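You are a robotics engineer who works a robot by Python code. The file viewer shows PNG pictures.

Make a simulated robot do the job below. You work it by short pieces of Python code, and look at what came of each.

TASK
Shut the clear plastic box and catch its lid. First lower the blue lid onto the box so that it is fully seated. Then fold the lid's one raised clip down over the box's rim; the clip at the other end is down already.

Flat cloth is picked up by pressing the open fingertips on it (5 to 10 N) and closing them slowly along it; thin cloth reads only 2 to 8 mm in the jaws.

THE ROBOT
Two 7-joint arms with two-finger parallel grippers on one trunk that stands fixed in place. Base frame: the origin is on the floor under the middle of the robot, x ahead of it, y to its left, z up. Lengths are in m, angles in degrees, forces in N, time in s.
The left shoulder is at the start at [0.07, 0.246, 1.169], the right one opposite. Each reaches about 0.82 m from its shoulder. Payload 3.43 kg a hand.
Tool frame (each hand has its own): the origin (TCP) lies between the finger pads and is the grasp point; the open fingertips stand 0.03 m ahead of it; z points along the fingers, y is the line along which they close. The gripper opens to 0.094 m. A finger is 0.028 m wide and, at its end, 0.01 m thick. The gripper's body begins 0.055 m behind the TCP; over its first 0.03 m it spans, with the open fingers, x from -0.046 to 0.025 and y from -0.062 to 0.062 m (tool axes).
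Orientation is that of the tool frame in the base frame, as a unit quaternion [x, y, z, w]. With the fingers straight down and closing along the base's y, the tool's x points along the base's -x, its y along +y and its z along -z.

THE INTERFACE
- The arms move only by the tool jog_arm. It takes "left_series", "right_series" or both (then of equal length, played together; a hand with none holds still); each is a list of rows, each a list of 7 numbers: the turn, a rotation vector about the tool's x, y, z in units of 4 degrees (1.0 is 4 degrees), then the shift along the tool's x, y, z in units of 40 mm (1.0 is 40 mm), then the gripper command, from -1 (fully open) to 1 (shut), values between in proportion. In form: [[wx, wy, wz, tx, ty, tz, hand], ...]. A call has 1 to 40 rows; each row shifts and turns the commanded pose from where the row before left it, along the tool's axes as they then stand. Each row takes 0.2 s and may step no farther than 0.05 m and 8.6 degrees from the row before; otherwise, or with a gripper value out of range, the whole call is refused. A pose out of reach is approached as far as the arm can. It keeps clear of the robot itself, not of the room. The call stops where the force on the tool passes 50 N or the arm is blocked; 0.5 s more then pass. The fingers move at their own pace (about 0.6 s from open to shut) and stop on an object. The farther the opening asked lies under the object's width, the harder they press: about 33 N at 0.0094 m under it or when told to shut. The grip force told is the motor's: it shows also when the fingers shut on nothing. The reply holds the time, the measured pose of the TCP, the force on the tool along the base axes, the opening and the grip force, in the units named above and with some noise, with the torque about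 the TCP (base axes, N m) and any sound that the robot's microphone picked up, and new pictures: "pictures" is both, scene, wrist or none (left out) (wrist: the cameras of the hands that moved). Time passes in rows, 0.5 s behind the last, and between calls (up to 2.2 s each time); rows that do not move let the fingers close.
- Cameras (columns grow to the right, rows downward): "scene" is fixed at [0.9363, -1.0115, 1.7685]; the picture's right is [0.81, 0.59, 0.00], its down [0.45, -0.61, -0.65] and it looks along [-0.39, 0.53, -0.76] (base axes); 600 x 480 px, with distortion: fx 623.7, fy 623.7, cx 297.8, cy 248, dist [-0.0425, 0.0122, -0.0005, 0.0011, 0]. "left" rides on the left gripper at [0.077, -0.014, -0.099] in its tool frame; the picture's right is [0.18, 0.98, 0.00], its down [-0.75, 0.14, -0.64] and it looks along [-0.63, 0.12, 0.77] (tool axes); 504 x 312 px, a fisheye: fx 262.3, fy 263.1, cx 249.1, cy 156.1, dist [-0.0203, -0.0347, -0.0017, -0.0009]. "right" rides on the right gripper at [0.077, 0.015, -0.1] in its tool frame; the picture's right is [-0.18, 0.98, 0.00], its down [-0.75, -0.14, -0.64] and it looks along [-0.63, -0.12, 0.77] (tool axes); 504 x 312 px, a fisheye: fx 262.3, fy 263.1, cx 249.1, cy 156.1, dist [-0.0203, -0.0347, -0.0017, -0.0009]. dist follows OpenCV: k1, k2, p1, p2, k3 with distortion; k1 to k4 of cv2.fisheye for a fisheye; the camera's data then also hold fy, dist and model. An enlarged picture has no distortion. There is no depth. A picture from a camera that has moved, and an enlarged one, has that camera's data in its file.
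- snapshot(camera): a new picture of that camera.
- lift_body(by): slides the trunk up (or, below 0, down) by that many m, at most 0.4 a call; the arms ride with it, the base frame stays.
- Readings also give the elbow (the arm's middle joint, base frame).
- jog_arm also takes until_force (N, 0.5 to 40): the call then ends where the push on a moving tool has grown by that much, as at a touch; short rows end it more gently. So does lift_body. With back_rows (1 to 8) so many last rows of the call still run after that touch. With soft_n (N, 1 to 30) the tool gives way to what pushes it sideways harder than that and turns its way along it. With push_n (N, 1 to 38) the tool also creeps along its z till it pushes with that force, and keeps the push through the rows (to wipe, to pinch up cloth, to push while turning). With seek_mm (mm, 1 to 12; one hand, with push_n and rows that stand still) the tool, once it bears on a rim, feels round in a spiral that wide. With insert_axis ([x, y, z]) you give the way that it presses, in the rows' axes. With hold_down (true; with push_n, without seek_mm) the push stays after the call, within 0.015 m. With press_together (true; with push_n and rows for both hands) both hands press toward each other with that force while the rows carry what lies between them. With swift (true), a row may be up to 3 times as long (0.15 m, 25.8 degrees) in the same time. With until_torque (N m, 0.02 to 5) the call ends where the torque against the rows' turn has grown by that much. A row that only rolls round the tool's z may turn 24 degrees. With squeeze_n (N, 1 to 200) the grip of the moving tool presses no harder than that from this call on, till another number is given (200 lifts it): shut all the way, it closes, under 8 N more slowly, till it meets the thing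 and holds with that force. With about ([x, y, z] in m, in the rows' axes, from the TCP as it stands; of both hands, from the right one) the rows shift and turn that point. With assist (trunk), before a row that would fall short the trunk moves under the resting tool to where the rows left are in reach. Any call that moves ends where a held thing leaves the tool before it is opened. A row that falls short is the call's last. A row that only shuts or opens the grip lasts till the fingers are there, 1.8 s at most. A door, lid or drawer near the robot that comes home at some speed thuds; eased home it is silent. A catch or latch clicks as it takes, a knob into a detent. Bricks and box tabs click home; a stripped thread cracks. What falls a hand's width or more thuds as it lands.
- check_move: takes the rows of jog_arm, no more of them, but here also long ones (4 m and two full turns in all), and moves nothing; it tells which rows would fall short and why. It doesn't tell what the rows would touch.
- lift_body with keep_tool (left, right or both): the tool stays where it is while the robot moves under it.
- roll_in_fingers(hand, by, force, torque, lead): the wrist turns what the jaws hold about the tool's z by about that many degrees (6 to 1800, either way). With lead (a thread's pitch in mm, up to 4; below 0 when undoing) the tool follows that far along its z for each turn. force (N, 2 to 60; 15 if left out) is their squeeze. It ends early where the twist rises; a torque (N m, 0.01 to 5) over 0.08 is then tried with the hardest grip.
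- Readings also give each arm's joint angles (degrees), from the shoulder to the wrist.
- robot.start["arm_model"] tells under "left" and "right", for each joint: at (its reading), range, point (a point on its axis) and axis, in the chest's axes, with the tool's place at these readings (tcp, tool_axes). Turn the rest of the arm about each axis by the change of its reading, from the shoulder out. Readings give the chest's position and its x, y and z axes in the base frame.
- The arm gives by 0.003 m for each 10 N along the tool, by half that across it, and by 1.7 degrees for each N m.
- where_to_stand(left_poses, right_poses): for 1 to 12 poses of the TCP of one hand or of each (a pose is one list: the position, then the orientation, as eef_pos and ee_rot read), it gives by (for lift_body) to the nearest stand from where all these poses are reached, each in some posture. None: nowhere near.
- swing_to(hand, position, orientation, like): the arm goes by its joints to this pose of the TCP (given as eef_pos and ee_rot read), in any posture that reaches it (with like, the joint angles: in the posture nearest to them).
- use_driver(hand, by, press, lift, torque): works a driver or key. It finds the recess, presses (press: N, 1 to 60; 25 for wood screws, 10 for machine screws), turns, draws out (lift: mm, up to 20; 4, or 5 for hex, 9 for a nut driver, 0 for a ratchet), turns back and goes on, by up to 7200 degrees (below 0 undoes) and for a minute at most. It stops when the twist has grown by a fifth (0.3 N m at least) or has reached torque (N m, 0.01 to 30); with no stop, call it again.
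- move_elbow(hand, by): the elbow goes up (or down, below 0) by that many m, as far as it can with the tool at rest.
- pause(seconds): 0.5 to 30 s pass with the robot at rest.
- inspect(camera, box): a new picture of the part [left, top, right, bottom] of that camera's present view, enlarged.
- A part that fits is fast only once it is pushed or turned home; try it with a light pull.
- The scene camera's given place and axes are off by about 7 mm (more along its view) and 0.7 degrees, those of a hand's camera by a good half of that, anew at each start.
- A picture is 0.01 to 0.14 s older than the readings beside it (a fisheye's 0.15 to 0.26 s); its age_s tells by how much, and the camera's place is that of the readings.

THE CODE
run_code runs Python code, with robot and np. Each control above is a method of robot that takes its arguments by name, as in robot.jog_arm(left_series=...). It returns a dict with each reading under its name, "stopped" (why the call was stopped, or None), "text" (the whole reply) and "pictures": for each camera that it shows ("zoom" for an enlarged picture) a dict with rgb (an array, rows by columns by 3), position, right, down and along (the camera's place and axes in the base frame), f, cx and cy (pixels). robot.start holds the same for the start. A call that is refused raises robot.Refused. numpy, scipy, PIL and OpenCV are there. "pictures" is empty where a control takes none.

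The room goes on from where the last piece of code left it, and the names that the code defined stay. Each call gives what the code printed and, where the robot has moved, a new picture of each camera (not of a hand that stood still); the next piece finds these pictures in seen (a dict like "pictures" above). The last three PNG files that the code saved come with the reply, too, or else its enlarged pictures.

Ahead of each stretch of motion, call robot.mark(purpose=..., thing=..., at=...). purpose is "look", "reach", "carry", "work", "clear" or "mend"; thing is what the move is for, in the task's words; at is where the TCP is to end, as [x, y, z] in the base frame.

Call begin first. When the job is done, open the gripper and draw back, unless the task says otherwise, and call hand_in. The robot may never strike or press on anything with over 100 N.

Request:
begin()

```text
The code runs in /workdir/runs/start0.
time: 0.0
left_eef_pos: [0.486, -0.0526, 1.0454]
left_ee_rot: [0.0, 1.0, 0.0, -0.001]
left_force: [-0.6, -0.8, -0.6]
left_wrist_torque: [-0.01, -0.01, -0.01]
left_grip_width: 0.0939
left_grasp_force: 0.1
left_joint angles: [117.7, 4.1, 67.7, 80.1, 94.0, 92.2, -140.6]
left_elbow: [0.3337, 0.2379, 1.2937]
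right_eef_pos: [0.3232, -0.4056, 0.964]
right_ee_rot: [0.0, 1.0, 0.0, 0.001]
right_force: [0.5, -0.3, -0.7]
right_wrist_torque: [-0.01, 0.0, 0.0]
right_grip_width: 0.0937
right_grasp_force: 0.1
right_joint angles: [147.9, -14.9, -39.9, 134.4, -140.1, 46.7, 92.7]
right_elbow: [0.2439, -0.1892, 1.3963]
trunk travel left (down, up): [-0.749, 0.091]
chest position: [0.0004, -0.0003, 1.1689]
chest axes: [[1.0, 0.0002, -0.0001], [-0.0002, 1.0, 0.0001], [0.0001, -0.0001, 1.0]]
at 0 s; pictures: scene, right, left
```

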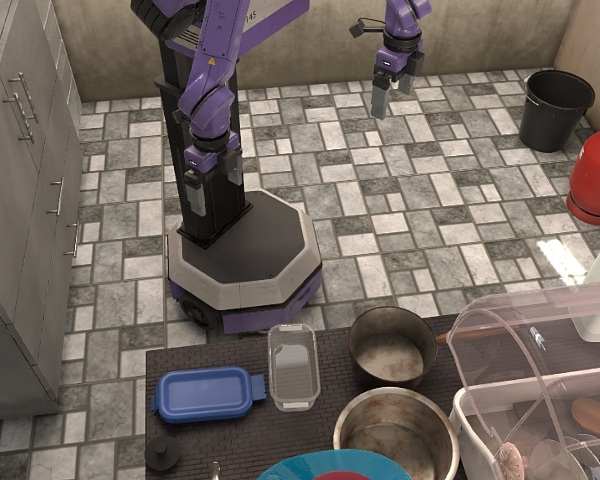

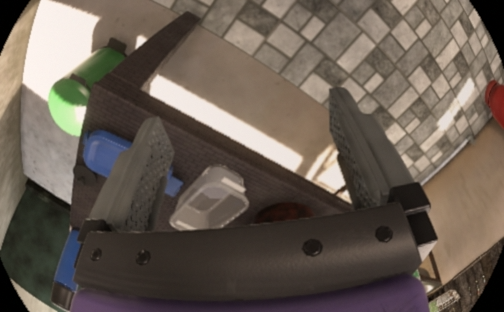

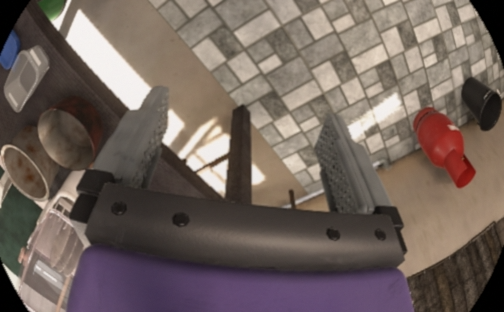

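```python
s=robot.start
print(s.keys())
for k,v in s['pictures'].items():
    print(k,{a:b for a,b in v.items() if a!='rgb'})
print(s['arm_model'])
z1=robot.inspect(camera='scene',box=[140,300,340,460])
z2=robot.inspect(camera='scene',box=[145,345,275,445])
z3=robot.inspect(camera='scene',box=[240,315,350,420])
for z in (z1,z2,z3): print({a:(b if a!='rgb' else b.shape) for a,b in z['pictures']['zoom'].items()})
```

```text
dict_keys(['stopped', 'text', 'time', 'left_eef_pos', 'left_ee_rot', 'left_force', 'left_wrist_torque', 'left_grip_width', 'left_grasp_force', 'left_joint angles', 'left_elbow', 'right_eef_pos', 'right_ee_rot', 'right_force', 'right_wrist_torque', 'right_grip_width', 'right_grasp_force', 'right_joint angles', 'right_elbow', 'trunk travel left (down, up)', 'chest position', 'chest axes', 'pictures', 'arm_model'])
scene {'position': array([ 0.9363, -1.0115,  1.7685]), 'right': array([0.8052, 0.593 , 0.    ]), 'down': array([ 0.4484, -0.6089, -0.6544]), 'along': array([-0.3881,  0.5269, -0.7562]), 'f': 623.7, 'cx': 297.8, 'cy': 248.0, 'fy': 623.7, 'dist': array([-0.0425,  0.0122, -0.0005,  0.0011,  0.    ]), 'model': 'radial', 'age_s': 0.042}
right {'position': array([ 0.2458, -0.3916,  1.0625]), 'right': array([1.824e-01, 9.833e-01, 6.000e-04]), 'down': array([ 0.7533, -0.1401,  0.6425]), 'along': array([ 0.6319, -0.1168, -0.7662]), 'f': 262.3, 'cx': 249.1, 'cy': 156.1, 'fy': 263.1, 'dist': array([-0.0203, -0.0347, -0.0017, -0.0009]), 'model': 'fisheye', 'age_s': 0.232}
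left {'position': array([ 0.4079, -0.0677,  1.1436]), 'right': array([-1.845e-01,  9.829e-01,  1.000e-04]), 'down': array([0.753 , 0.1412, 0.6426]), 'along': array([ 0.6316,  0.1187, -0.7662]), 'f': 262.3, 'cx': 249.1, 'cy': 156.1, 'fy': 263.1, 'dist': array([-0.0203, -0.0347, -0.0017, -0.0009]), 'model': 'fisheye', 'age_s': 0.182}
{'left': {'at': [117.7, 4.1, 67.68, 80.07, 94.02, 92.21, -140.62], 'range': [[-66.0, 170.0], [-23.0, 147.0], [-147.0, 147.0], [2.0, 144.0], [-164.0, 164.0], [-164.0, 164.0], [-172.0, 172.0]], 'point': [[0.0698, 0.1772, 0.0001], [0.0698, 0.2464, 0.0001], [0.1465, 0.2526, 0.0403], [0.3325, 0.2398, 0.1253], [0.3982, 0.1506, 0.1168], [0.4855, -0.0533, 0.0665], [0.4855, -0.0533, 0.0115]], 'axis': [[0.0, -1.0, 0.0001], [-0.465, 0.0001, 0.8853], [-0.8831, -0.0715, -0.4638], [0.4061, 0.3788, -0.8316], [-0.384, 0.8966, 0.2208], [0.5489, 0.6698, 0.5001], [-0.0002, 0.0003, 1.0]], 'slides': [False, False, False, False, False, False, False], 'tcp': [0.4855, -0.0534, -0.1235], 'tool_axes': [[-1.0, -0.0006, -0.0002], [-0.0006, 1.0, -0.0003], [0.0002, -0.0003, -1.0]]}, 'right': {'at': [147.88, -14.92, -39.93, 134.43, -140.07, 46.7, 92.69], 'range': [[-66.0, 170.0], [-23.0, 147.0], [-147.0, 147.0], [2.0, 144.0], [-164.0, 164.0], [-164.0, 164.0], [-172.0, 172.0]], 'point': [[0.0698, -0.1769, 0.0001], [0.0698, -0.2461, 0.0001], [0.1145, -0.2238, 0.0712], [0.2404, -0.19, 0.2291], [0.2845, -0.2641, 0.1591], [0.3224, -0.4058, -0.0147], [0.3225, -0.4058, -0.0697]], 'axis': [[0.0, -1.0, 0.0001], [0.847, -0.0001, -0.5316], [0.5137, 0.2575, 0.8184], [0.4387, 0.741, -0.5085], [0.1669, -0.6231, -0.7641], [0.8656, 0.0412, -0.4991], [0.0012, -0.0002, -1.0]], 'slides': [False, False, False, False, False, False, False], 'tcp': [0.3227, -0.4059, -0.2047], 'tool_axes': [[-1.0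, -0.0008, -0.0012], [-0.0008, 1.0, -0.0002], [0.0012, -0.0002, -1.0]]}}
{'position': array([ 0.9363, -1.0115,  1.7685]), 'right': array([0.8052, 0.593 , 0.    ]), 'down': array([ 0.4484, -0.6089, -0.6544]), 'along': array([-0.3881,  0.5269, -0.7562]), 'f': 1844.8, 'cx': 472.8, 'cy': -153.9, 'age_s': 0.042, 'rgb': (479, 600, 3)}
{'position': array([ 0.9363, -1.0115,  1.7685]), 'right': array([0.8052, 0.593 , 0.    ]), 'down': array([ 0.4484, -0.6089, -0.6544]), 'along': array([-0.3881,  0.5269, -0.7562]), 'f': 2852.3, 'cx': 704.4, 'cy': -437.0, 'age_s': 0.042, 'rgb': (479, 600, 3)}
{'position': array([ 0.9363, -1.0115,  1.7685]), 'right': array([0.8052, 0.593 , 0.    ]), 'down': array([ 0.4484, -0.6089, -0.6544]), 'along': array([-0.3881,  0.5269, -0.7562]), 'f': 2825.7, 'cx': 313.1, 'cy': -303.8, 'age_s': 0.042, 'rgb': (479, 600, 3)}
at 0 s; pictures: 002_zoom.png, 003_zoom.png, 004_zoom.png
```

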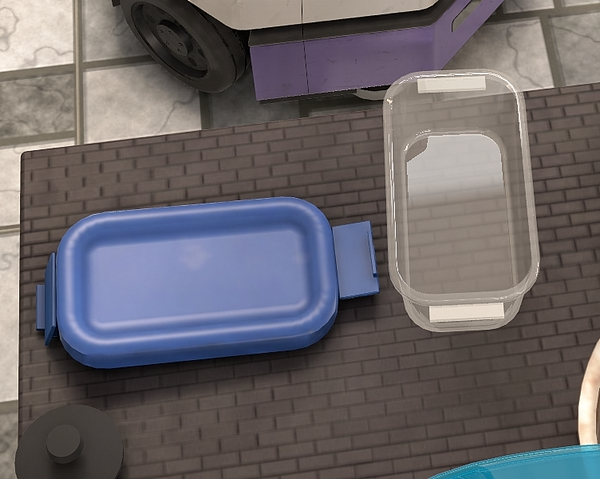

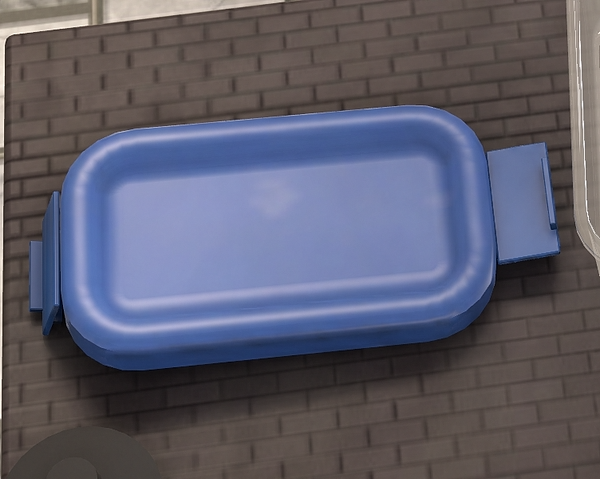

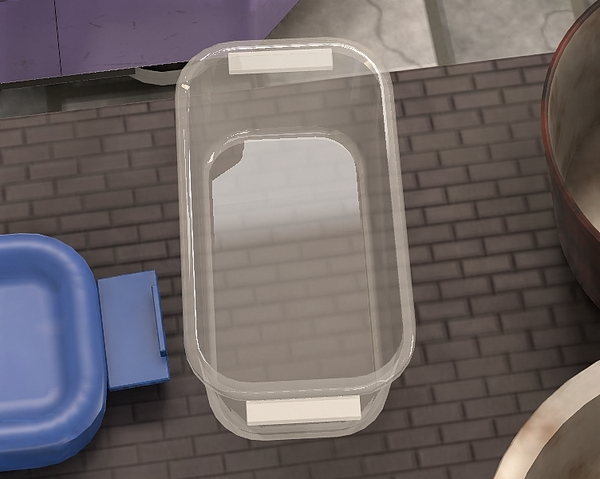

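```python
z4=robot.inspect(camera='right',box=[150,150,270,245])
z5=robot.inspect(camera='right',box=[70,110,200,210])
z6=robot.inspect(camera='left',box=[0,20,110,125])
for z in (z4,z5,z6): print({a:(b if a!='rgb' else b.shape) for a,b in z['pictures']['zoom'].items()})
```

```text
{'position': array([ 0.2458, -0.3916,  1.0625]), 'right': array([1.824e-01, 9.833e-01, 6.000e-04]), 'down': array([ 0.7533, -0.1401,  0.6425]), 'along': array([ 0.6319, -0.1168, -0.7662]), 'f': 1005.8, 'cx': 420.0, 'cy': 76.2, 'age_s': 0.232, 'rgb': (504, 504, 3)}
{'position': array([ 0.2458, -0.3916,  1.0625]), 'right': array([1.824e-01, 9.833e-01, 6.000e-04]), 'down': array([ 0.7533, -0.1401,  0.6425]), 'along': array([ 0.6319, -0.1168, -0.7662]), 'f': 758.4, 'cx': 647.5, 'cy': 237.1, 'age_s': 0.232, 'rgb': (504, 504, 3)}
{'position': array([ 0.4079, -0.0677,  1.1436]), 'right': array([-1.845e-01,  9.829e-01,  1.000e-04]), 'down': array([0.753 , 0.1412, 0.6426]), 'along': array([ 0.6316,  0.1187, -0.7662]), 'f': 250.5, 'cx': 537.1, 'cy': 537.1, 'age_s': 0.182, 'rgb': (504, 504, 3)}
at 0 s; pictures: 005_zoom.png, 006_zoom.png, 007_zoom.png
```

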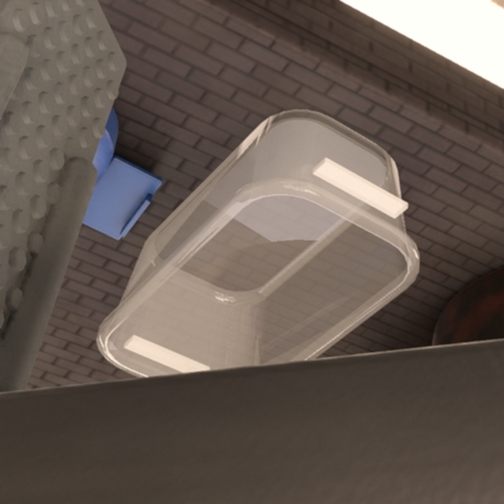

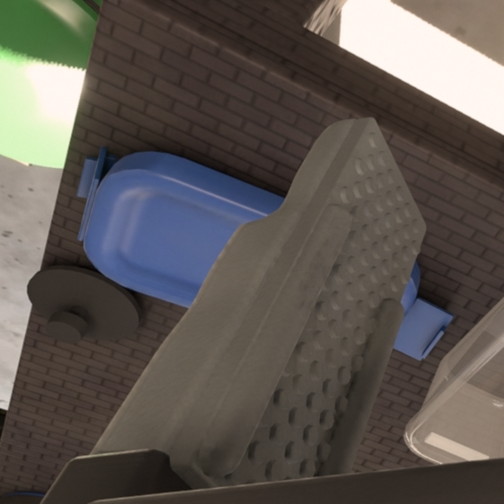

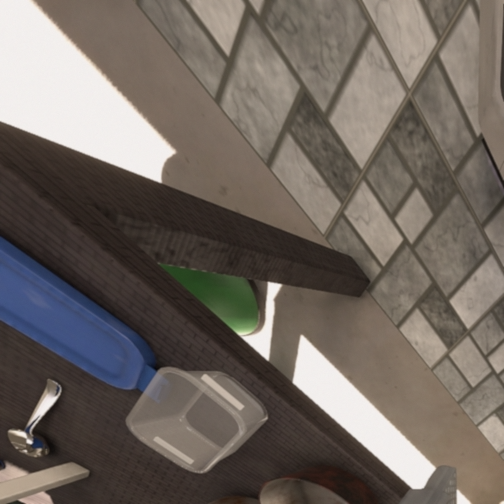

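```python
z7=robot.inspect(camera='scene',box=[140,375,190,425])
z8=robot.inspect(camera='scene',box=[230,360,280,410])
z9=robot.inspect(camera='scene',box=[265,375,325,420])
for z in (z7,z8,z9): print({a:(b if a!='rgb' else b.shape) for a,b in z['pictures']['zoom'].items()})
```

```text
{'position': array([ 0.9363, -1.0115,  1.7685]), 'right': array([0.8052, 0.593 , 0.    ]), 'down': array([ 0.4484, -0.6089, -0.6544]), 'along': array([-0.3881,  0.5269, -0.7562]), 'f': 5885.4, 'cx': 1560.9, 'cy': -1203.2, 'age_s': 0.042, 'rgb': (479, 600, 3)}
{'position': array([ 0.9363, -1.0115,  1.7685]), 'right': array([0.8052, 0.593 , 0.    ]), 'down': array([ 0.4484, -0.6089, -0.6544]), 'along': array([-0.3881,  0.5269, -0.7562]), 'f': 5914.9, 'cx': 707.7, 'cy': -1064.3, 'age_s': 0.042, 'rgb': (479, 600, 3)}
{'position': array([ 0.9363, -1.0115,  1.7685]), 'right': array([0.8052, 0.593 , 0.    ]), 'down': array([ 0.4484, -0.6089, -0.6544]), 'along': array([-0.3881,  0.5269, -0.7562]), 'f': 6213.9, 'cx': 328.8, 'cy': -1254.9, 'age_s': 0.042, 'rgb': (479, 600, 3)}
at 0 s; pictures: 008_zoom.png, 009_zoom.png, 010_zoom.png
```

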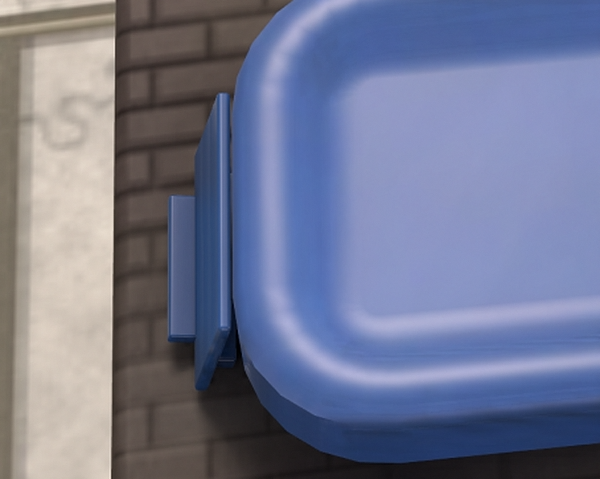

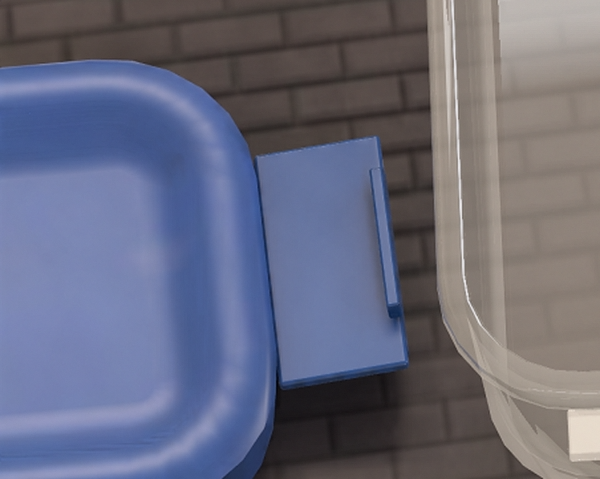

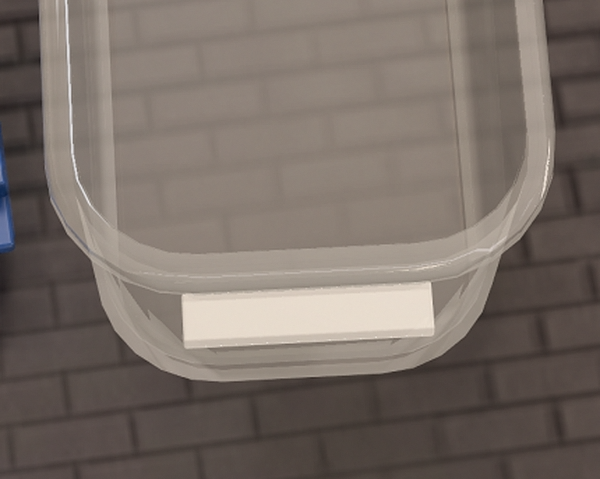

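```python
import cv2
from PIL import Image, ImageDraw
from scipy.spatial.transform import Rotation as R
def Z(z): return z['pictures']['zoom'] if 'pictures' in z else z
def ray(c,u,v):
    c=Z(c)
    fy=c.get('fy',c['f'])
    if 'dist' in c:
        K=np.array([[c['f'],0,c['cx']],[0,fy,c['cy']],[0,0,1.]])
        p=np.array([[[u,v]]],float)
        if c['model']=='fisheye': x,y=cv2.fisheye.undistortPoints(p,K,np.array(c['dist'],float))[0,0]
        else: x,y=cv2.undistortPoints(p,K,np.array(c['dist'],float))[0,0]
    else: x,y=(u-c['cx'])/c['f'],(v-c['cy'])/fy
    d=c['along']+x*c['right']+y*c['down']
    return np.array(c['position']),d/np.linalg.norm(d)
def tri(*obs):
    A=np.zeros((3,3));b=np.zeros(3);rs=[]
    for c,u,v in obs:
        o,d=ray(c,u,v);M=np.eye(3)-np.outer(d,d);A+=M;b+=M@o;rs.append((o,M))
    p=np.linalg.solve(A,b)
    return p,[round(1000*np.linalg.norm(M@(p-o)),1) for o,M in rs]
def onz(c,u,v,z):
    o,d=ray(c,u,v);return o+d*(z-o[2])/d[2]
def proj(c,P):
    c=Z(c);P=np.atleast_2d(P)-c['position']
    X=np.stack([P@c['right'],P@c['down'],P@c['along']],1)
    fy=c.get('fy',c['f']);K=np.array([[c['f'],0,c['cx']],[0,fy,c['cy']],[0,0,1.]])
    if 'dist' in c:
        if c['model']=='fisheye': return cv2.fisheye.projectPoints(X[None],np.zeros(3),np.zeros(3),K,np.array(c['dist'],float))[0][0]
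        return cv2.projectPoints(X,np.zeros(3),np.zeros(3),K,np.array(c['dist'],float))[0][:,0]
    return np.stack([c['f']*X[:,0]/X[:,2]+c['cx'],fy*X[:,1]/X[:,2]+c['cy']],1)
np.set_printoptions(precision=4,suppress=True)
print('clip far',tri((z8,377,137),(z4,162,181)))
print('clip near',tri((z8,408,362),(z4,120,239)))
print('clip hinge far',tri((z8,257,156),(z4,114,155)))
print('tab far L',tri((z3,229,53),(z4,323,162)))
print('tab far R',tri((z3,332,48),(z4,408,206)))
print('tab near L',tri((z3,247,420),(z4,124,347)))
print('down clip top far',tri((z7,222,94),(z5,96,178)))
print('down clip top near',tri((z7,224,332),(z5,81,239)))
def crop(c,box,k,name):
    im=Image.fromarray(Z(c)['rgb']).crop(box); im=im.resize((im.width*k,im.height*k),Image.BICUBIC); im.save(name)
crop(z4,(220,90,440,300),4,'a.png');crop(z5,(50,130,200,280),6,'b.png');crop(z4,(70,130,230,390),4,'c.png')
```

```text
clip far (array([ 0.5456, -0.5755,  0.7399]), [np.float64(9.3), np.float64(9.3)])
clip near (array([ 0.5804, -0.6096,  0.7395]), [np.float64(9.4), np.float64(9.4)])
clip hinge far (array([ 0.5284, -0.5922,  0.7372]), [np.float64(8.9), np.float64(8.9)])
tab far L (array([ 0.5173, -0.4896,  0.7715]), [np.float64(8.5), np.float64(8.5)])
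tab far R (array([ 0.5498, -0.4609,  0.7708]), [np.float64(8.5), np.float64(8.5)])
tab near L (array([ 0.6251, -0.6174,  0.7692]), [np.float64(9.0), np.float64(9.0)])
down clip top far (array([ 0.4092, -0.7145,  0.7489]), [np.float64(9.1), np.float64(9.1)])
down clip top near (array([ 0.4445, -0.7493,  0.7483]), [np.float64(9.3), np.float64(9.3)])
at 0 s; pictures: a.png, b.png, c.png
```

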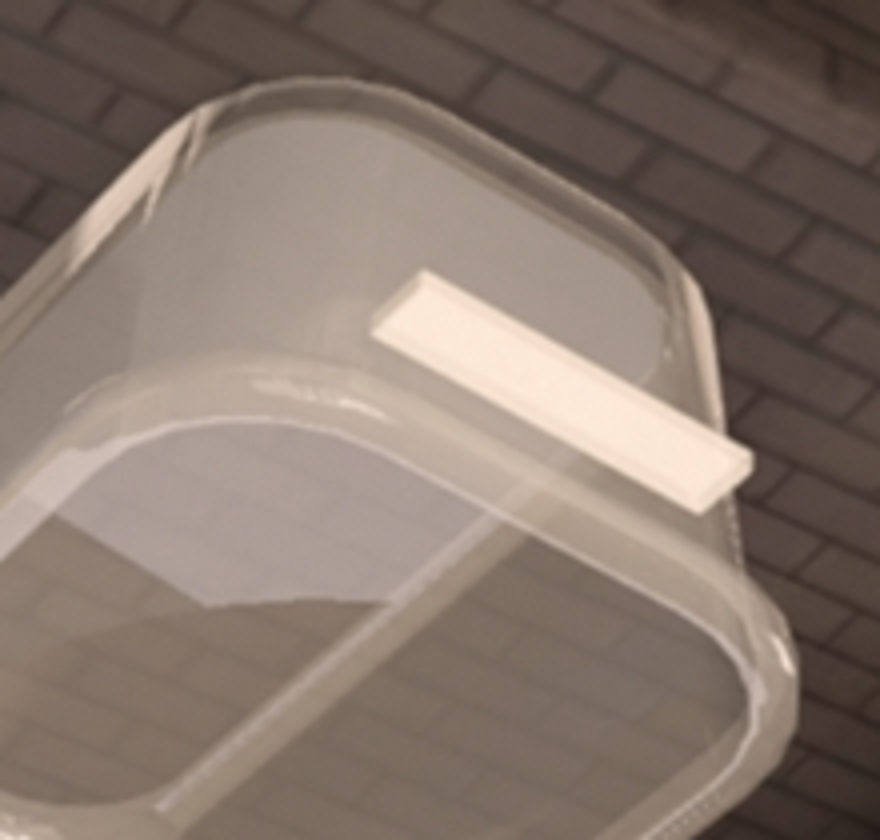

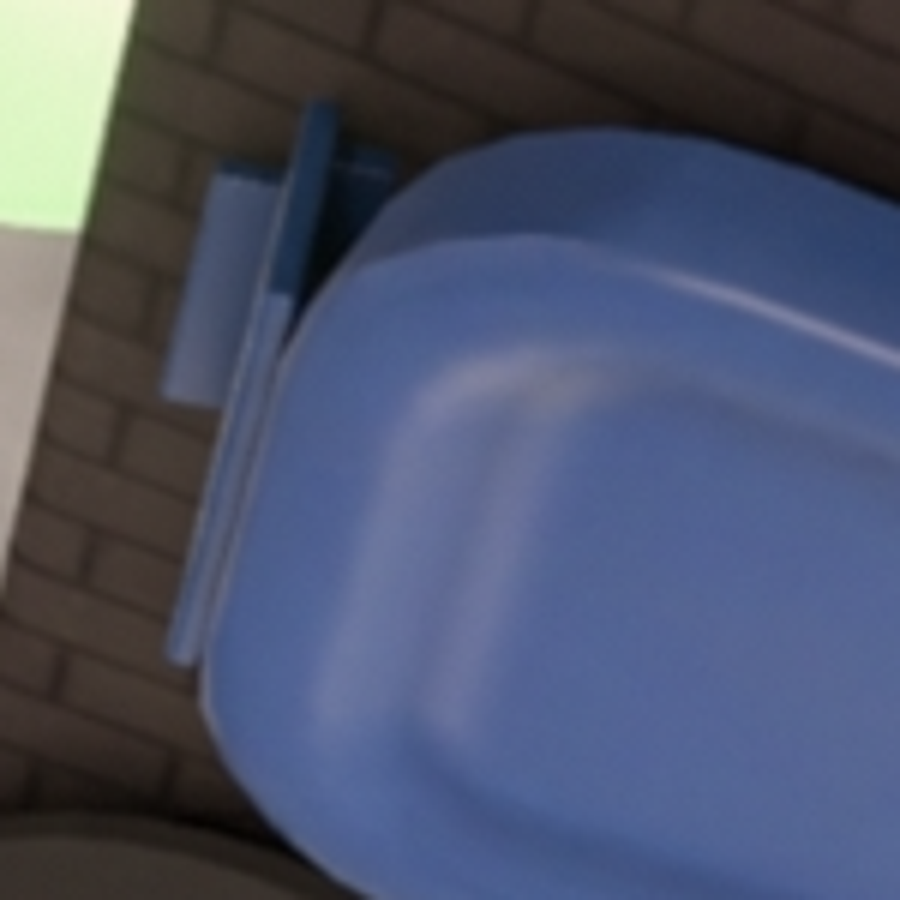

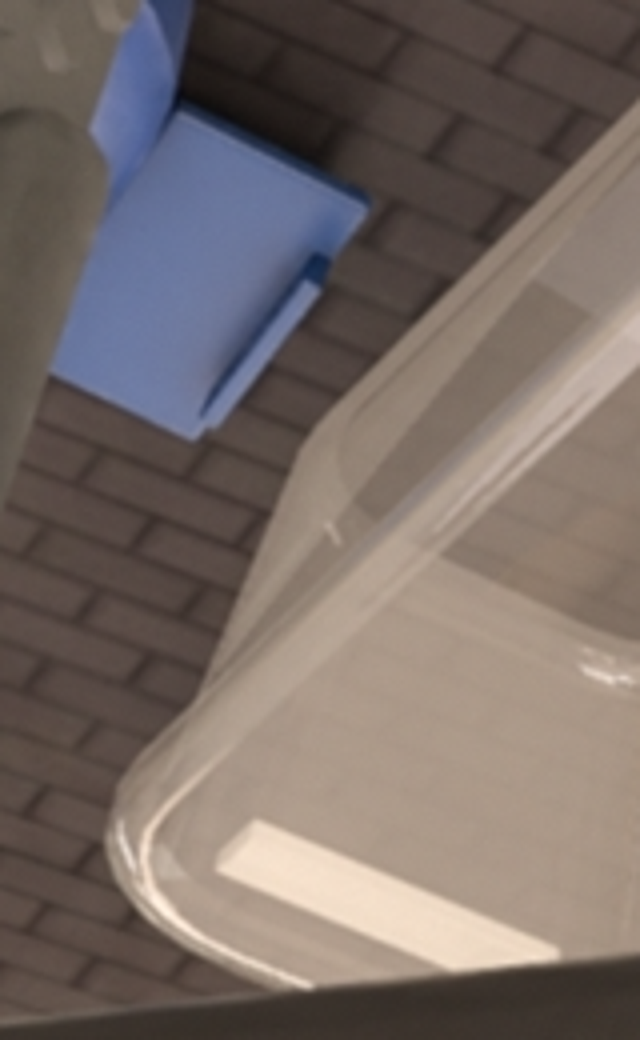

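```python
a=onz(z2,280,112,0.744);b=onz(z2,297,335,0.744);print(a,b,np.linalg.norm(a-b))
a=onz(z2,61,255,0.749);b=onz(z2,493,208,0.738);print(a,b,np.linalg.norm(a-b))
for zz in (0.785,):
    a=onz(z3,180,220,zz);b=onz(z3,405,208,zz);print(a,b,np.linalg.norm(a-b))
    a=onz(z3,280,38,zz);b=onz(z3,302,396,zz);print(a,b,np.linalg.norm(a-b))
za=robot.inspect(camera='scene',box=[150,360,210,430])
zb=robot.inspect(camera='scene',box=[200,360,270,425])
zc=robot.inspect(camera='left',box=[0,35,55,115])
print({a:(b if a!='rgb' else b.shape) for a,b in Z(zc).items()})
```

```text
[ 0.4467 -0.6382  0.744 ] [ 0.5173 -0.707   0.744 ] 0.09860148192832788
[ 0.4227 -0.7381  0.749 ] [ 0.5415 -0.618   0.738 ] 0.1692732842814738
[ 0.552  -0.5788  0.785 ] [ 0.6207 -0.5214  0.785 ] 0.08952545094398898
[ 0.5321 -0.4861  0.785 ] [ 0.6362 -0.6112  0.785 ] 0.16273352731552562
{'position': array([ 0.4079, -0.0677,  1.1436]), 'right': array([-0.1845,  0.9829,  0.0001]), 'down': array([0.753 , 0.1412, 0.6426]), 'along': array([ 0.6316,  0.1187, -0.7662]), 'f': 259.5, 'cx': 556.5, 'cy': 556.5, 'age_s': 0.182, 'rgb': (504, 504, 3)}
at 0 s; pictures: 011_zoom.png, 012_zoom.png, 013_zoom.png
```

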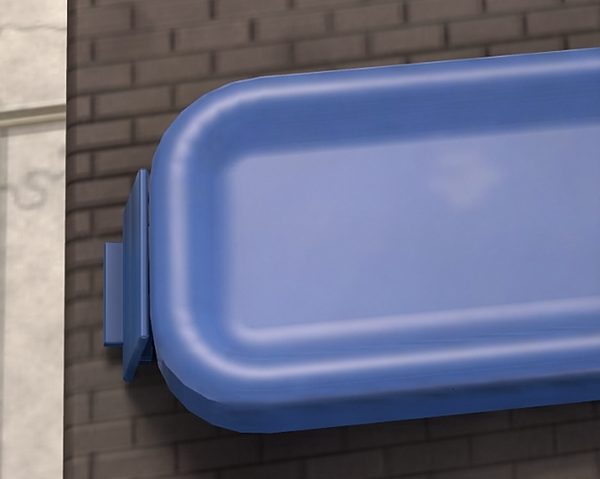

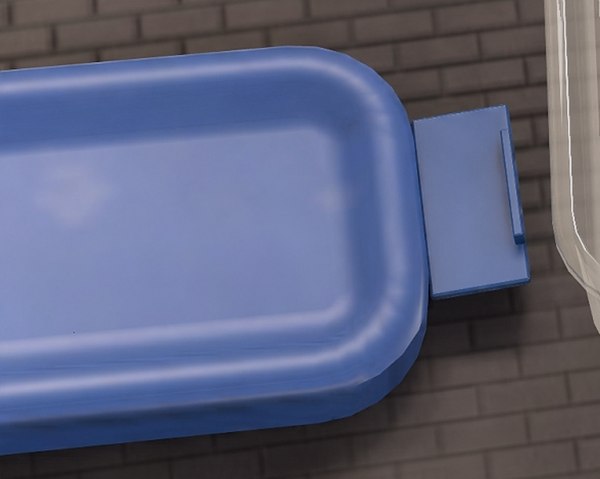

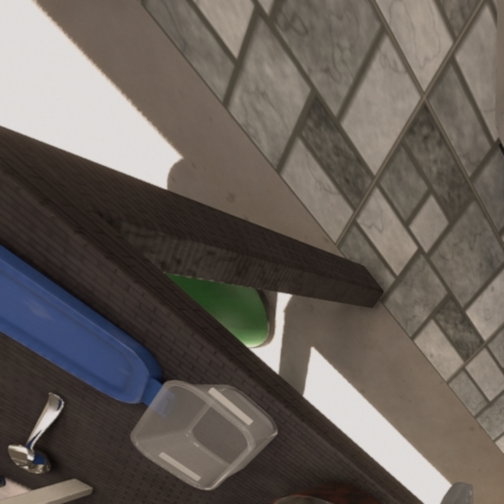

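```python
zf1=robot.inspect(camera='scene',box=[170,130,270,225])
zf2=robot.inspect(camera='scene',box=[350,45,440,125])
zf3=robot.inspect(camera='right',box=[300,70,440,220])
print(proj(zf1,s['right_eef_pos']),proj(zf2,s['left_eef_pos']))
```

```text
[[330.8431 278.9519]] [[342.4788 267.3317]]
at 0 s; pictures: 014_zoom.png, 015_zoom.png, 016_zoom.png
```

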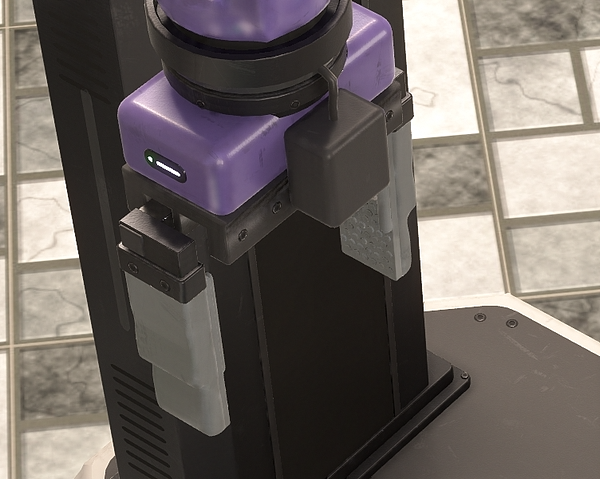

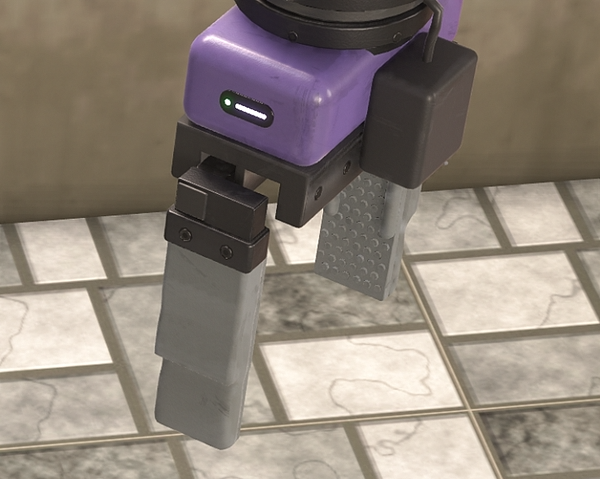

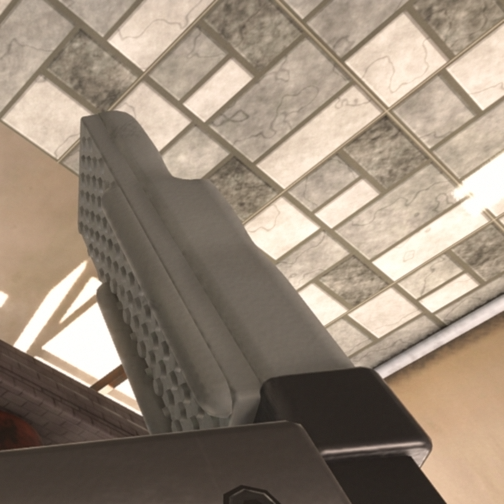

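```python
def pose(r,h='right'):
    return np.array(r[h+'_eef_pos']),R.from_quat(r[h+'_ee_rot'])
def finger_polys(p,Rm,w):
    out=[]
    for sg in (-1,1):
        y=sg*w/2
        out.append(p+Rm.apply([[-.014,y,-.02],[-.014,y,.03],[.014,y,.03],[.014,y,-.02]]))
        out.append(p+Rm.apply([[-.014,y,.03],[-.014,y+sg*.01,.03],[.014,y+sg*.01,.03],[.014,y,.03]]))
    return out
def overlay(c,polys,name,k=2,box=None,cols=None):
    c=Z(c);im=Image.fromarray(c['rgb'])
    if box is None: box=(0,0,im.width,im.height)
    im=im.crop(box);im=im.resize((im.width*k,im.height*k),Image.BICUBIC);d=ImageDraw.Draw(im)
    for i,P in enumerate(polys):
        uv=(proj(c,P)-box[:2]+.5)*k-.5
        col=cols[i] if cols else 'red'
        if len(uv)==1: d.ellipse([uv[0,0]-2,uv[0,1]-2,uv[0,0]+2,uv[0,1]+2],outline=col)
        else: d.line([tuple(x) for x in uv],fill=col,width=1)
    im.save(name)
overlay(zf1,finger_polys(*pose(s),.094),'a.png');overlay(zf2,finger_polys(*pose(s,'left'),.094),'b.png');overlay(s['pictures']['right'],finger_polys(*pose(s),.094),'c.png',k=3)
def ori(az,lean=0):
    # tool x points to azimuth az (deg); lean>0: fingers point toward tool +x side (hand over the -x side)
    a=np.radians(az);x=np.array([np.cos(a),np.sin(a),0]);z=np.array([0,0,-1.]);y=np.cross(z,x)
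    return R.from_matrix(np.stack([x,y,z],1))*R.from_rotvec([0,np.radians(lean),0])
def P7(p,Rm): return list(map(float,p))+list(map(float,Rm.as_quat()))
for az in (45,225):
    print(az,robot.where_to_stand(right_poses=[P7([.552,-.6,.755],ori(az)),P7([.552,-.6,.86],ori(az)),P7([.525,-.465,.81],ori(az+85))])['text'])
```

```text
45 by: None
225 by: None
at 0 s; pictures: scene, a.png, b.png, c.png
```

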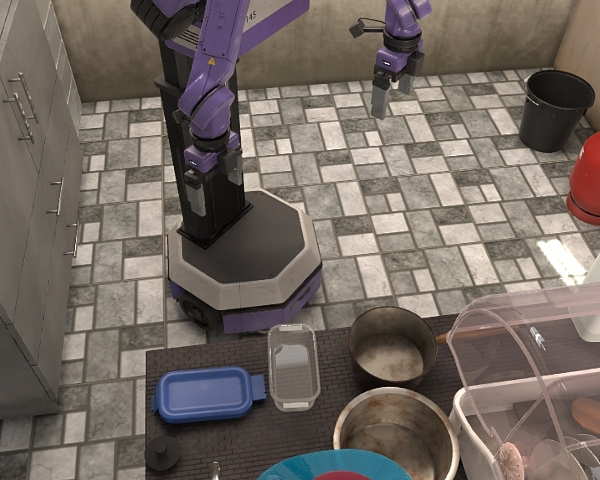

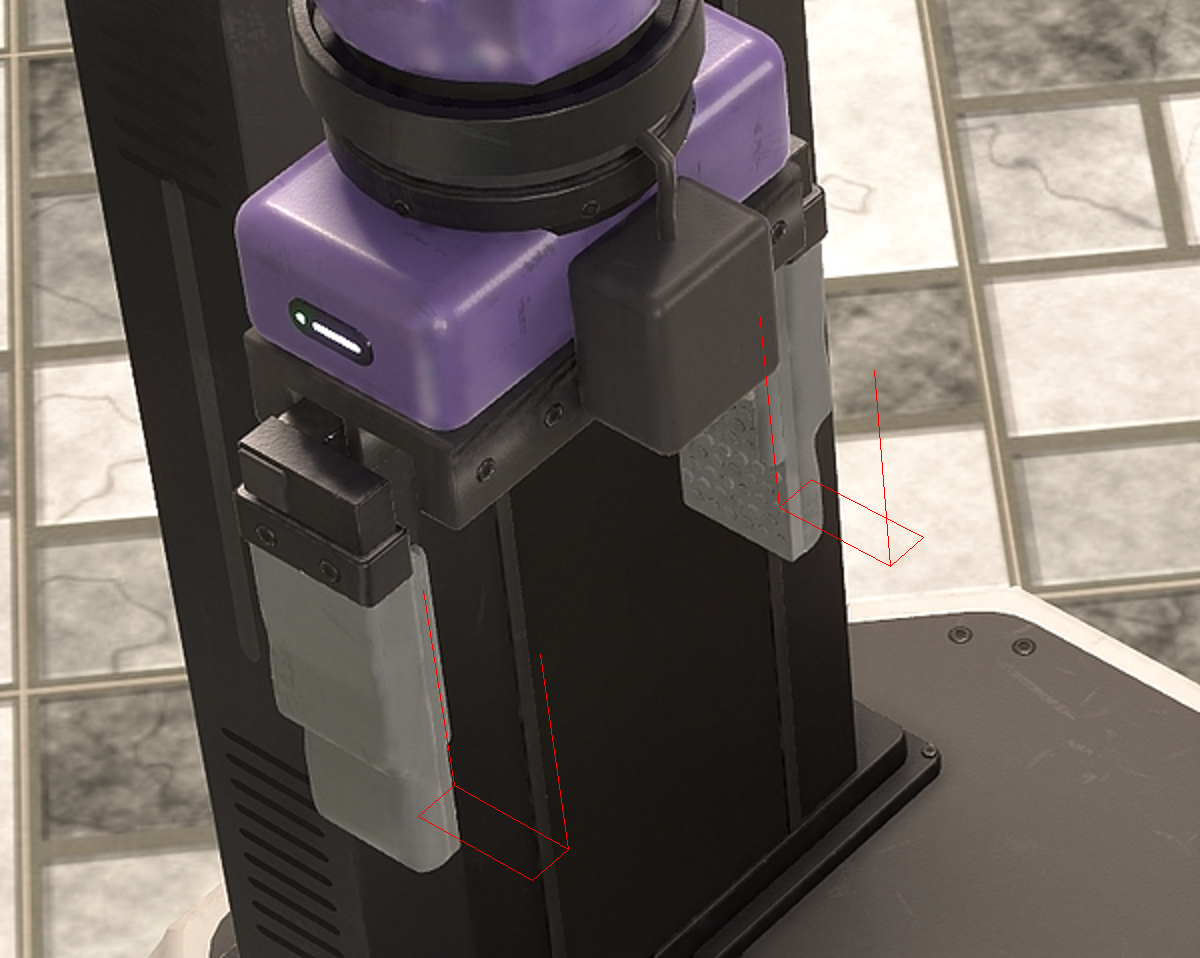

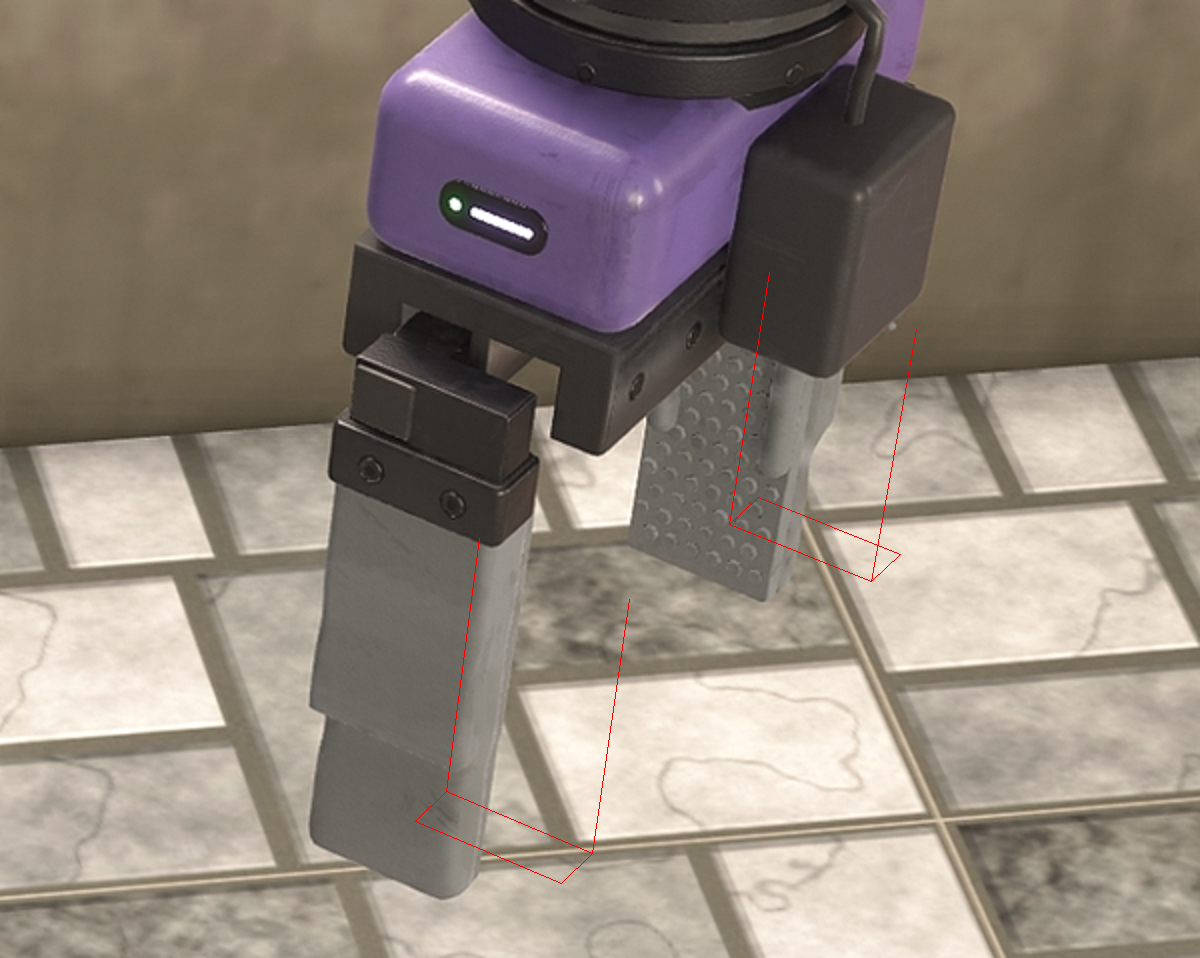

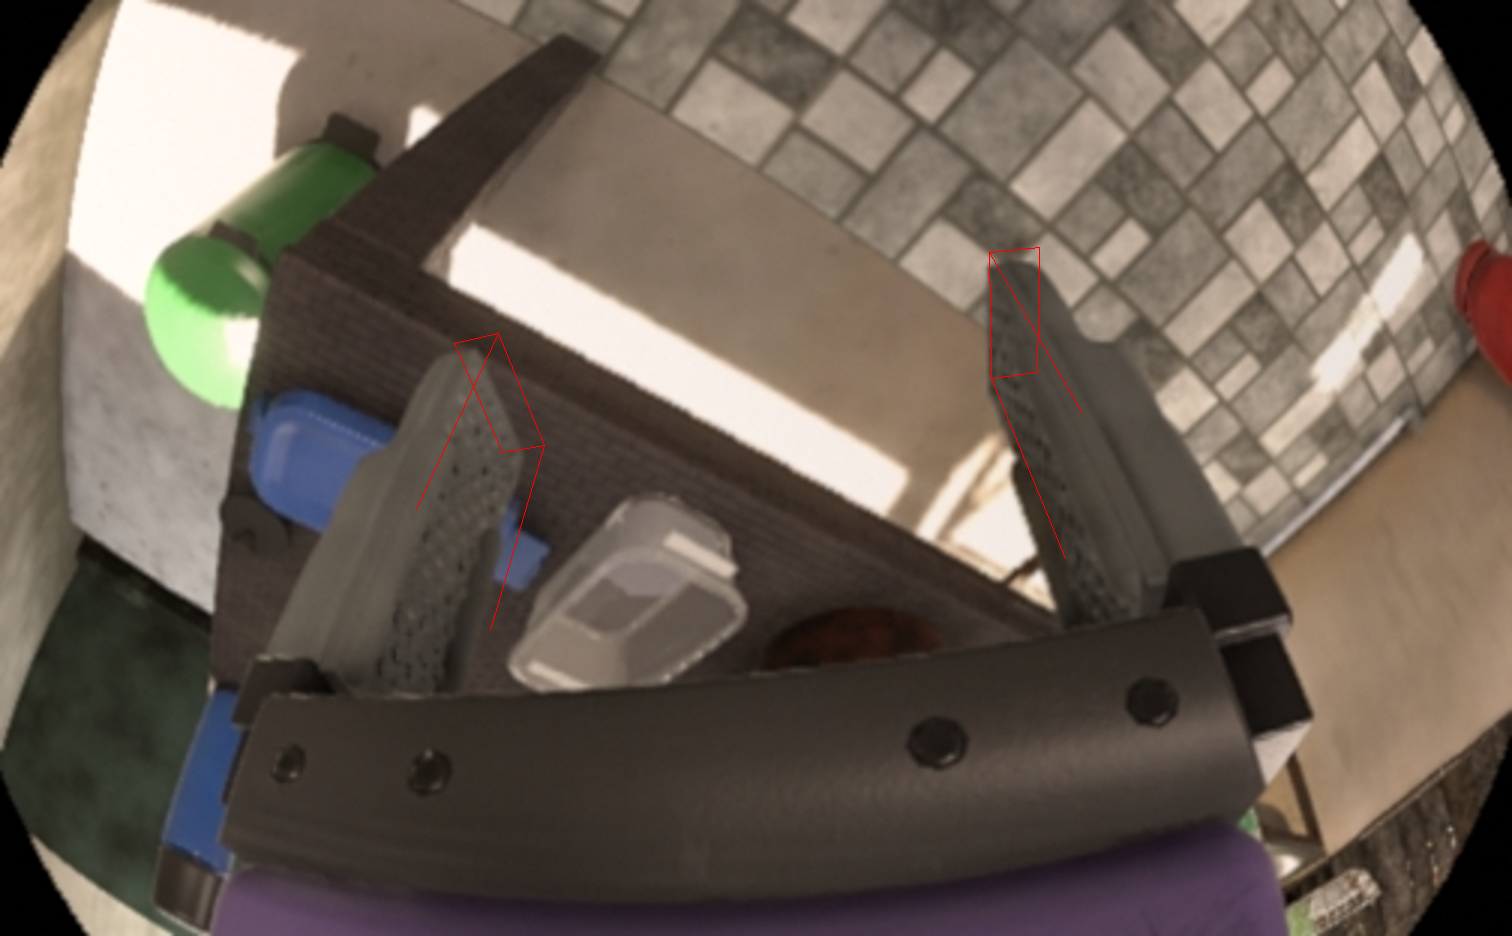

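```python
from scipy.optimize import least_squares
am=s['arm_model']['right']
def fk(q,full=False):
    Rm=np.eye(3);t=np.zeros(3);pts=[]
    for i in range(7):
        p=np.array(am['point'][i]);a=np.array(am['axis'][i]);a/=np.linalg.norm(a)
        pts.append(Rm@p+t)
        Ri=R.from_rotvec(a*np.radians(q[i]-am['at'][i])).as_matrix()
        t=t+Rm@(p-Ri@p);Rm=Rm@Ri
    P=Rm@np.array(am['tcp'])+t;O=Rm@np.array(am['tool_axes']).T
    return (P,O,np.array(pts)) if full else (P,O)
lo,hi=np.array(am['range']).T
for e in (2,5,10,20,30,45):
    q=np.array(am['at']);q[3]=e;P,O,pts=fk(q,True);print(e,np.linalg.norm(pts[5]-pts[1]))
def corr(c,d):
    c=dict(Z(c));M=np.stack([c['right'],c['down'],c['along']],1)
    U,_,Vt=np.linalg.svd(M);M=U@Vt
    c['position']=c['position']+M@d[:3];M=M@R.from_rotvec(d[3:6]).as_matrix()
    c['right'],c['down'],c['along']=M.T;return c
pr,Rr=pose(s);pl,Rl=pose(s,'left')
# finger corner observations: (cam, kind, hand pose, sx, sy, u, v)
fobs=[(zf1,'s',(pr,Rr),-1,1,396,280.5),(zf1,'s',(pr,Rr),1,1,342,252),(zf1,'s',(pr,Rr),-1,-1,230,422),
(zf2,'s',(pl,Rl),-1,1,384,301),(zf2,'s',(pl,Rl),1,1,314,272),(zf2,'s',(pl,Rl),-1,-1,238,438),
(zf3,'r',(pr,Rr),1,1,81,118),(zf3,'r',(pr,Rr),-1,1,79,230),(z5,'r',(pr,Rr),1,-1,373,117),(z5,'r',(pr,Rr),-1,-1,426,228)]
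pobs={'clipF':[(z8,'s',377,137),(z4,'r',162,181.5)],'clipN':[(z8,'s',408,362),(z4,'r',119,239.5)],'hingeF':[(z8,'s',257,156),(z4,'r',114.5,157)],
'tabAL':[(z3,'s',229,53),(z4,'r',325,161)],'tabAR':[(z3,'s',332,48),(z4,'r',408,205.5)],'tabBL':[(z3,'s',247,421),(z4,'r',124,346)],
'dcF':[(z7,'s',222,94),(z5,'r',96.5,178.5)],'dcN':[(z7,'s',224,332),(z5,'r',80,240)]}
def res(x):
    D={'s':x[:6],'r':x[6:12]};hw,hx,hz=x[12:15];out=[]
    for c,k,(p,Rm),sx,sy,u,v in fobs:
        P=p+Rm.apply([sx*hx,sy*hw,hz]);out+=list((proj(corr(c,D[k]),P)[0]-[u,v])/2.5)
    for i,(n,ob) in enumerate(pobs.items()):
        for c,k,u,v in ob: out+=list((proj(corr(c,D[k]),x[15+3*i:18+3*i])[0]-[u,v])/1.5)
    out+=list(x[:3]/[.005,.005,.01])+list(x[3:6]/np.radians(.5))+list(x[6:9]/[.003,.003,.005])+list(x[9:12]/np.radians(.3))+[(hw-.047)/.001,(hx-.014)/.0005,(hz-.03)/.0005]
    return np.array(out)
x0=np.r_[np.zeros(12),.047,.014,.03,np.concatenate([tri(*[(c,u,v) for c,k,u,v in ob])[0] for ob in pobs.values()])]
sol=least_squares(res,x0,x_scale=.001);x=sol.x
print(sol.cost,x[:3],np.degrees(x[3:6]),x[6:9],np.degrees(x[9:12]),x[12:15])
for i,n in enumerate(pobs):print(n,x[15+3*i:18+3*i])
Ds,Dr=x[:6].copy(),x[6:12].copy()
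print(res(x).round(1))
```

```text
2 0.6248883168578492
5 0.6259443837824405
10 0.626755836727413
20 0.6248185171257882
30 0.618150529156263
45 0.5994012503863128
5.584483447696404 [ 0.0052  0.0004 -0.0004] [ 0.0621  0.7054 -0.5548] [ 0.0019 -0.0035  0.003 ] [-0.0054  0.1581 -0.1489] [0.0479 0.0138 0.0299]
clipF [ 0.5551 -0.5669  0.7325]
clipN [ 0.59   -0.6014  0.7325]
hingeF [ 0.5381 -0.5836  0.7305]
tabAL [ 0.5269 -0.48    0.7629]
tabAR [ 0.5602 -0.4514  0.7622]
tabBL [ 0.6351 -0.6094  0.7617]
dcF [ 0.4169 -0.7054  0.7428]
dcN [ 0.4523 -0.7406  0.7425]
[ 0.4  0.1  0.1 -0.4  0.1  0.4 -0.4 -0.  -0.2 -0.   0.5 -0.3 -0.  -0.1
 -0.4 -0.9  0.1  0.1  0.2  0.5  0.1 -0.  -0.2 -0.1  0.1 -0.  -0.1 -0.1
 -0.1  0.   0.3  0.1 -0.3  0.1  0.2  0.1 -0.3  0.2  0.3  0.2  0.3 -0.1
 -0.3 -0.1  0.   0.  -0.  -0.   0.   0.  -0.  -0.   1.   0.1 -0.   0.1
  1.4 -1.1  0.6 -1.2  0.6 -0.   0.5 -0.5  0.9 -0.3 -0.2]
at 0 s; pictures: none, as the robot has not moved
```

```python
def ws(*ps): return robot.where_to_stand(right_poses=[P7(*p) for p in ps])['text']
for nm,p,az in [('clip',[.566,-.59,.75],45),('clip',[.566,-.59,.75],225),('clip up',[.566,-.59,.83],45),('near end',[.533,-.453,.80],130),('near end',[.533,-.453,.80],310),('down clip',[.425,-.733,.75],225),('down clip',[.425,-.733,.75],45),('box c',[.598,-.53,.815],130),('lid c',[.495,-.662,.85],135)]:
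    print(nm,az,[ (l,ws((p,ori(az,l)))) for l in (-20,0,20)])
def ik(p,Rm,hz,q0,w=0.02):
    base=np.array([0.0004,-0.0003,hz]);M=Rm.as_matrix()
    def f(q):
        P,O=fk(q);return np.r_[(P+base-p)*1000,np.degrees(R.from_matrix(O@M.T).as_rotvec())*3,(q-q0)*w]
    so=least_squares(f,np.clip(q0,lo+3.1,hi-3.1),bounds=(lo+3,hi-3));return so.x,np.linalg.norm(f(so.x)[:6])
q0=np.array(s['right_joint angles'])
for hz in (1.1,1.05,1.0,.95):
    for az in (45,225):
        q,e=ik(np.array([.566,-.59,.75]),ori(az),hz,q0);print(hz,az,q.round(0),round(e,2))
```

```text
clip 45 [(-20, 'by: None'), (0, 'by: None'), (20, 'by: None')]
clip 225 [(-20, 'by: None'), (0, 'by: None'), (20, 'by: None')]
clip up 45 [(-20, 'by: None'), (0, 'by: None'), (20, 'by: None')]
near end 130 [(-20, 'by: 0.0'), (0, 'by: -0.2'), (20, 'by: -0.2')]
near end 310 [(-20, 'by: -0.2'), (0, 'by: -0.2'), (20, 'by: 0.0')]
down clip 225 [(-20, 'by: None'), (0, 'by: None'), (20, 'by: None')]
down clip 45 [(-20, 'by: None'), (0, 'by: None'), (20, 'by: None')]
box c 130 [(-20, 'by: -0.1'), (0, 'by: None'), (20, 'by: None')]
lid c 135 [(-20, 'by: -0.1'), (0, 'by: -0.1'), (20, 'by: None')]
1.1 45 [ 84.  41.  37.  22. -13. -79. 129.] 0.3
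1.1 225 [  83.   26.  -41.   22. -155.   80.   69.] 0.19
1.05 45 [ 98.  44.  24.  35. -10. -78. 131.] 0.15
1.05 225 [  95.   23.  -41.   35. -160.   80.   67.] 0.08
1.0 45 [109.  44.  17.  41.  -9. -81. 133.] 0.13
1.0 225 [ 102.   20.  -45.   41. -161.   83.   64.] 0.07
0.95 45 [116.  43.  13.  43.  -7. -86. 135.] 0.12
0.95 225 [ 106.   18.  -50.   43. -161.   89.   60.] 0.07
at 0 s; pictures: scene
```

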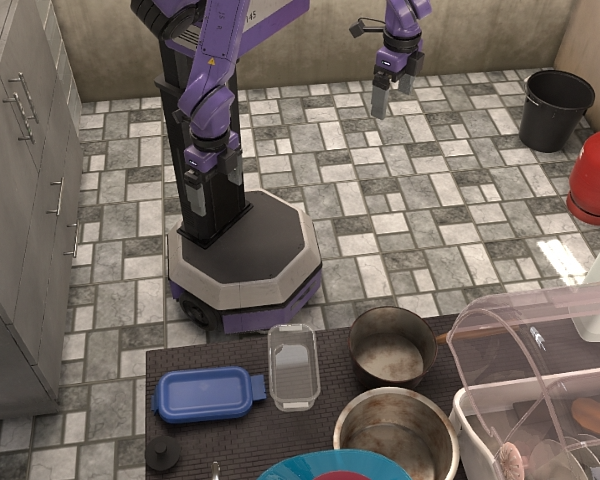

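```python
from scipy.spatial.transform import Slerp
from scipy.interpolate import PchipInterpolator
def G(w): return float(np.clip(1-w/0.047,-1,1))
def rows_from(p,Rm,seq):
    rows=[]
    for P,O,g in seq:
        t=Rm.inv().apply(np.array(P)-p)/0.04;w=np.degrees((Rm.inv()*O).as_rotvec())/4
        rows.append([*map(float,w),*map(float,t),float(g)]);p,Rm=np.array(P),O
    return rows
def line(p0,R0,p1,R1,n,g0,g1=None,ease=True):
    if g1 is None:g1=g0
    sl=Slerp([0,1],R.concatenate([R0,R1]));out=[]
    for i in range(1,n+1):
        u=i/n
        if ease:u=u*u*(3-2*u)
        out.append((np.array(p0)+(np.array(p1)-p0)*u,sl(u),g0+(g1-g0)*u))
    return out
def brief(r):
    print({k:r[k] for k in ('stopped','time','right_eef_pos','right_ee_rot','right_force','right_wrist_torque','right_grip_width','right_grasp_force','right_joint angles','right_elbow','chest position') if k in r})
H1=np.array([.556,-.590,1.0])
seq=line(pr,Rr,H1,ori(225),12,-1)
print(robot.check_move(right_series=rows_from(pr,Rr,seq))['text'])
seq2=seq+line(H1,ori(225),[.566,-.59,.90],ori(225),4,-1)+line(np.array([.566,-.59,.90]),ori(225),[.566,-.59,1.0],ori(225),4,-1)+line(np.array([.566,-.59,1.0]),ori(225),[.533,-.453,1.0],ori(310),14,-1)+line(np.array([.533,-.453,1.0]),ori(310),[.533,-.453,.95],ori(310),3,-1)
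print(robot.check_move(right_series=rows_from(pr,Rr,seq2))['text'])
```

```text
every row is in reach
every row is in reach
at 0 s; pictures: scene
```

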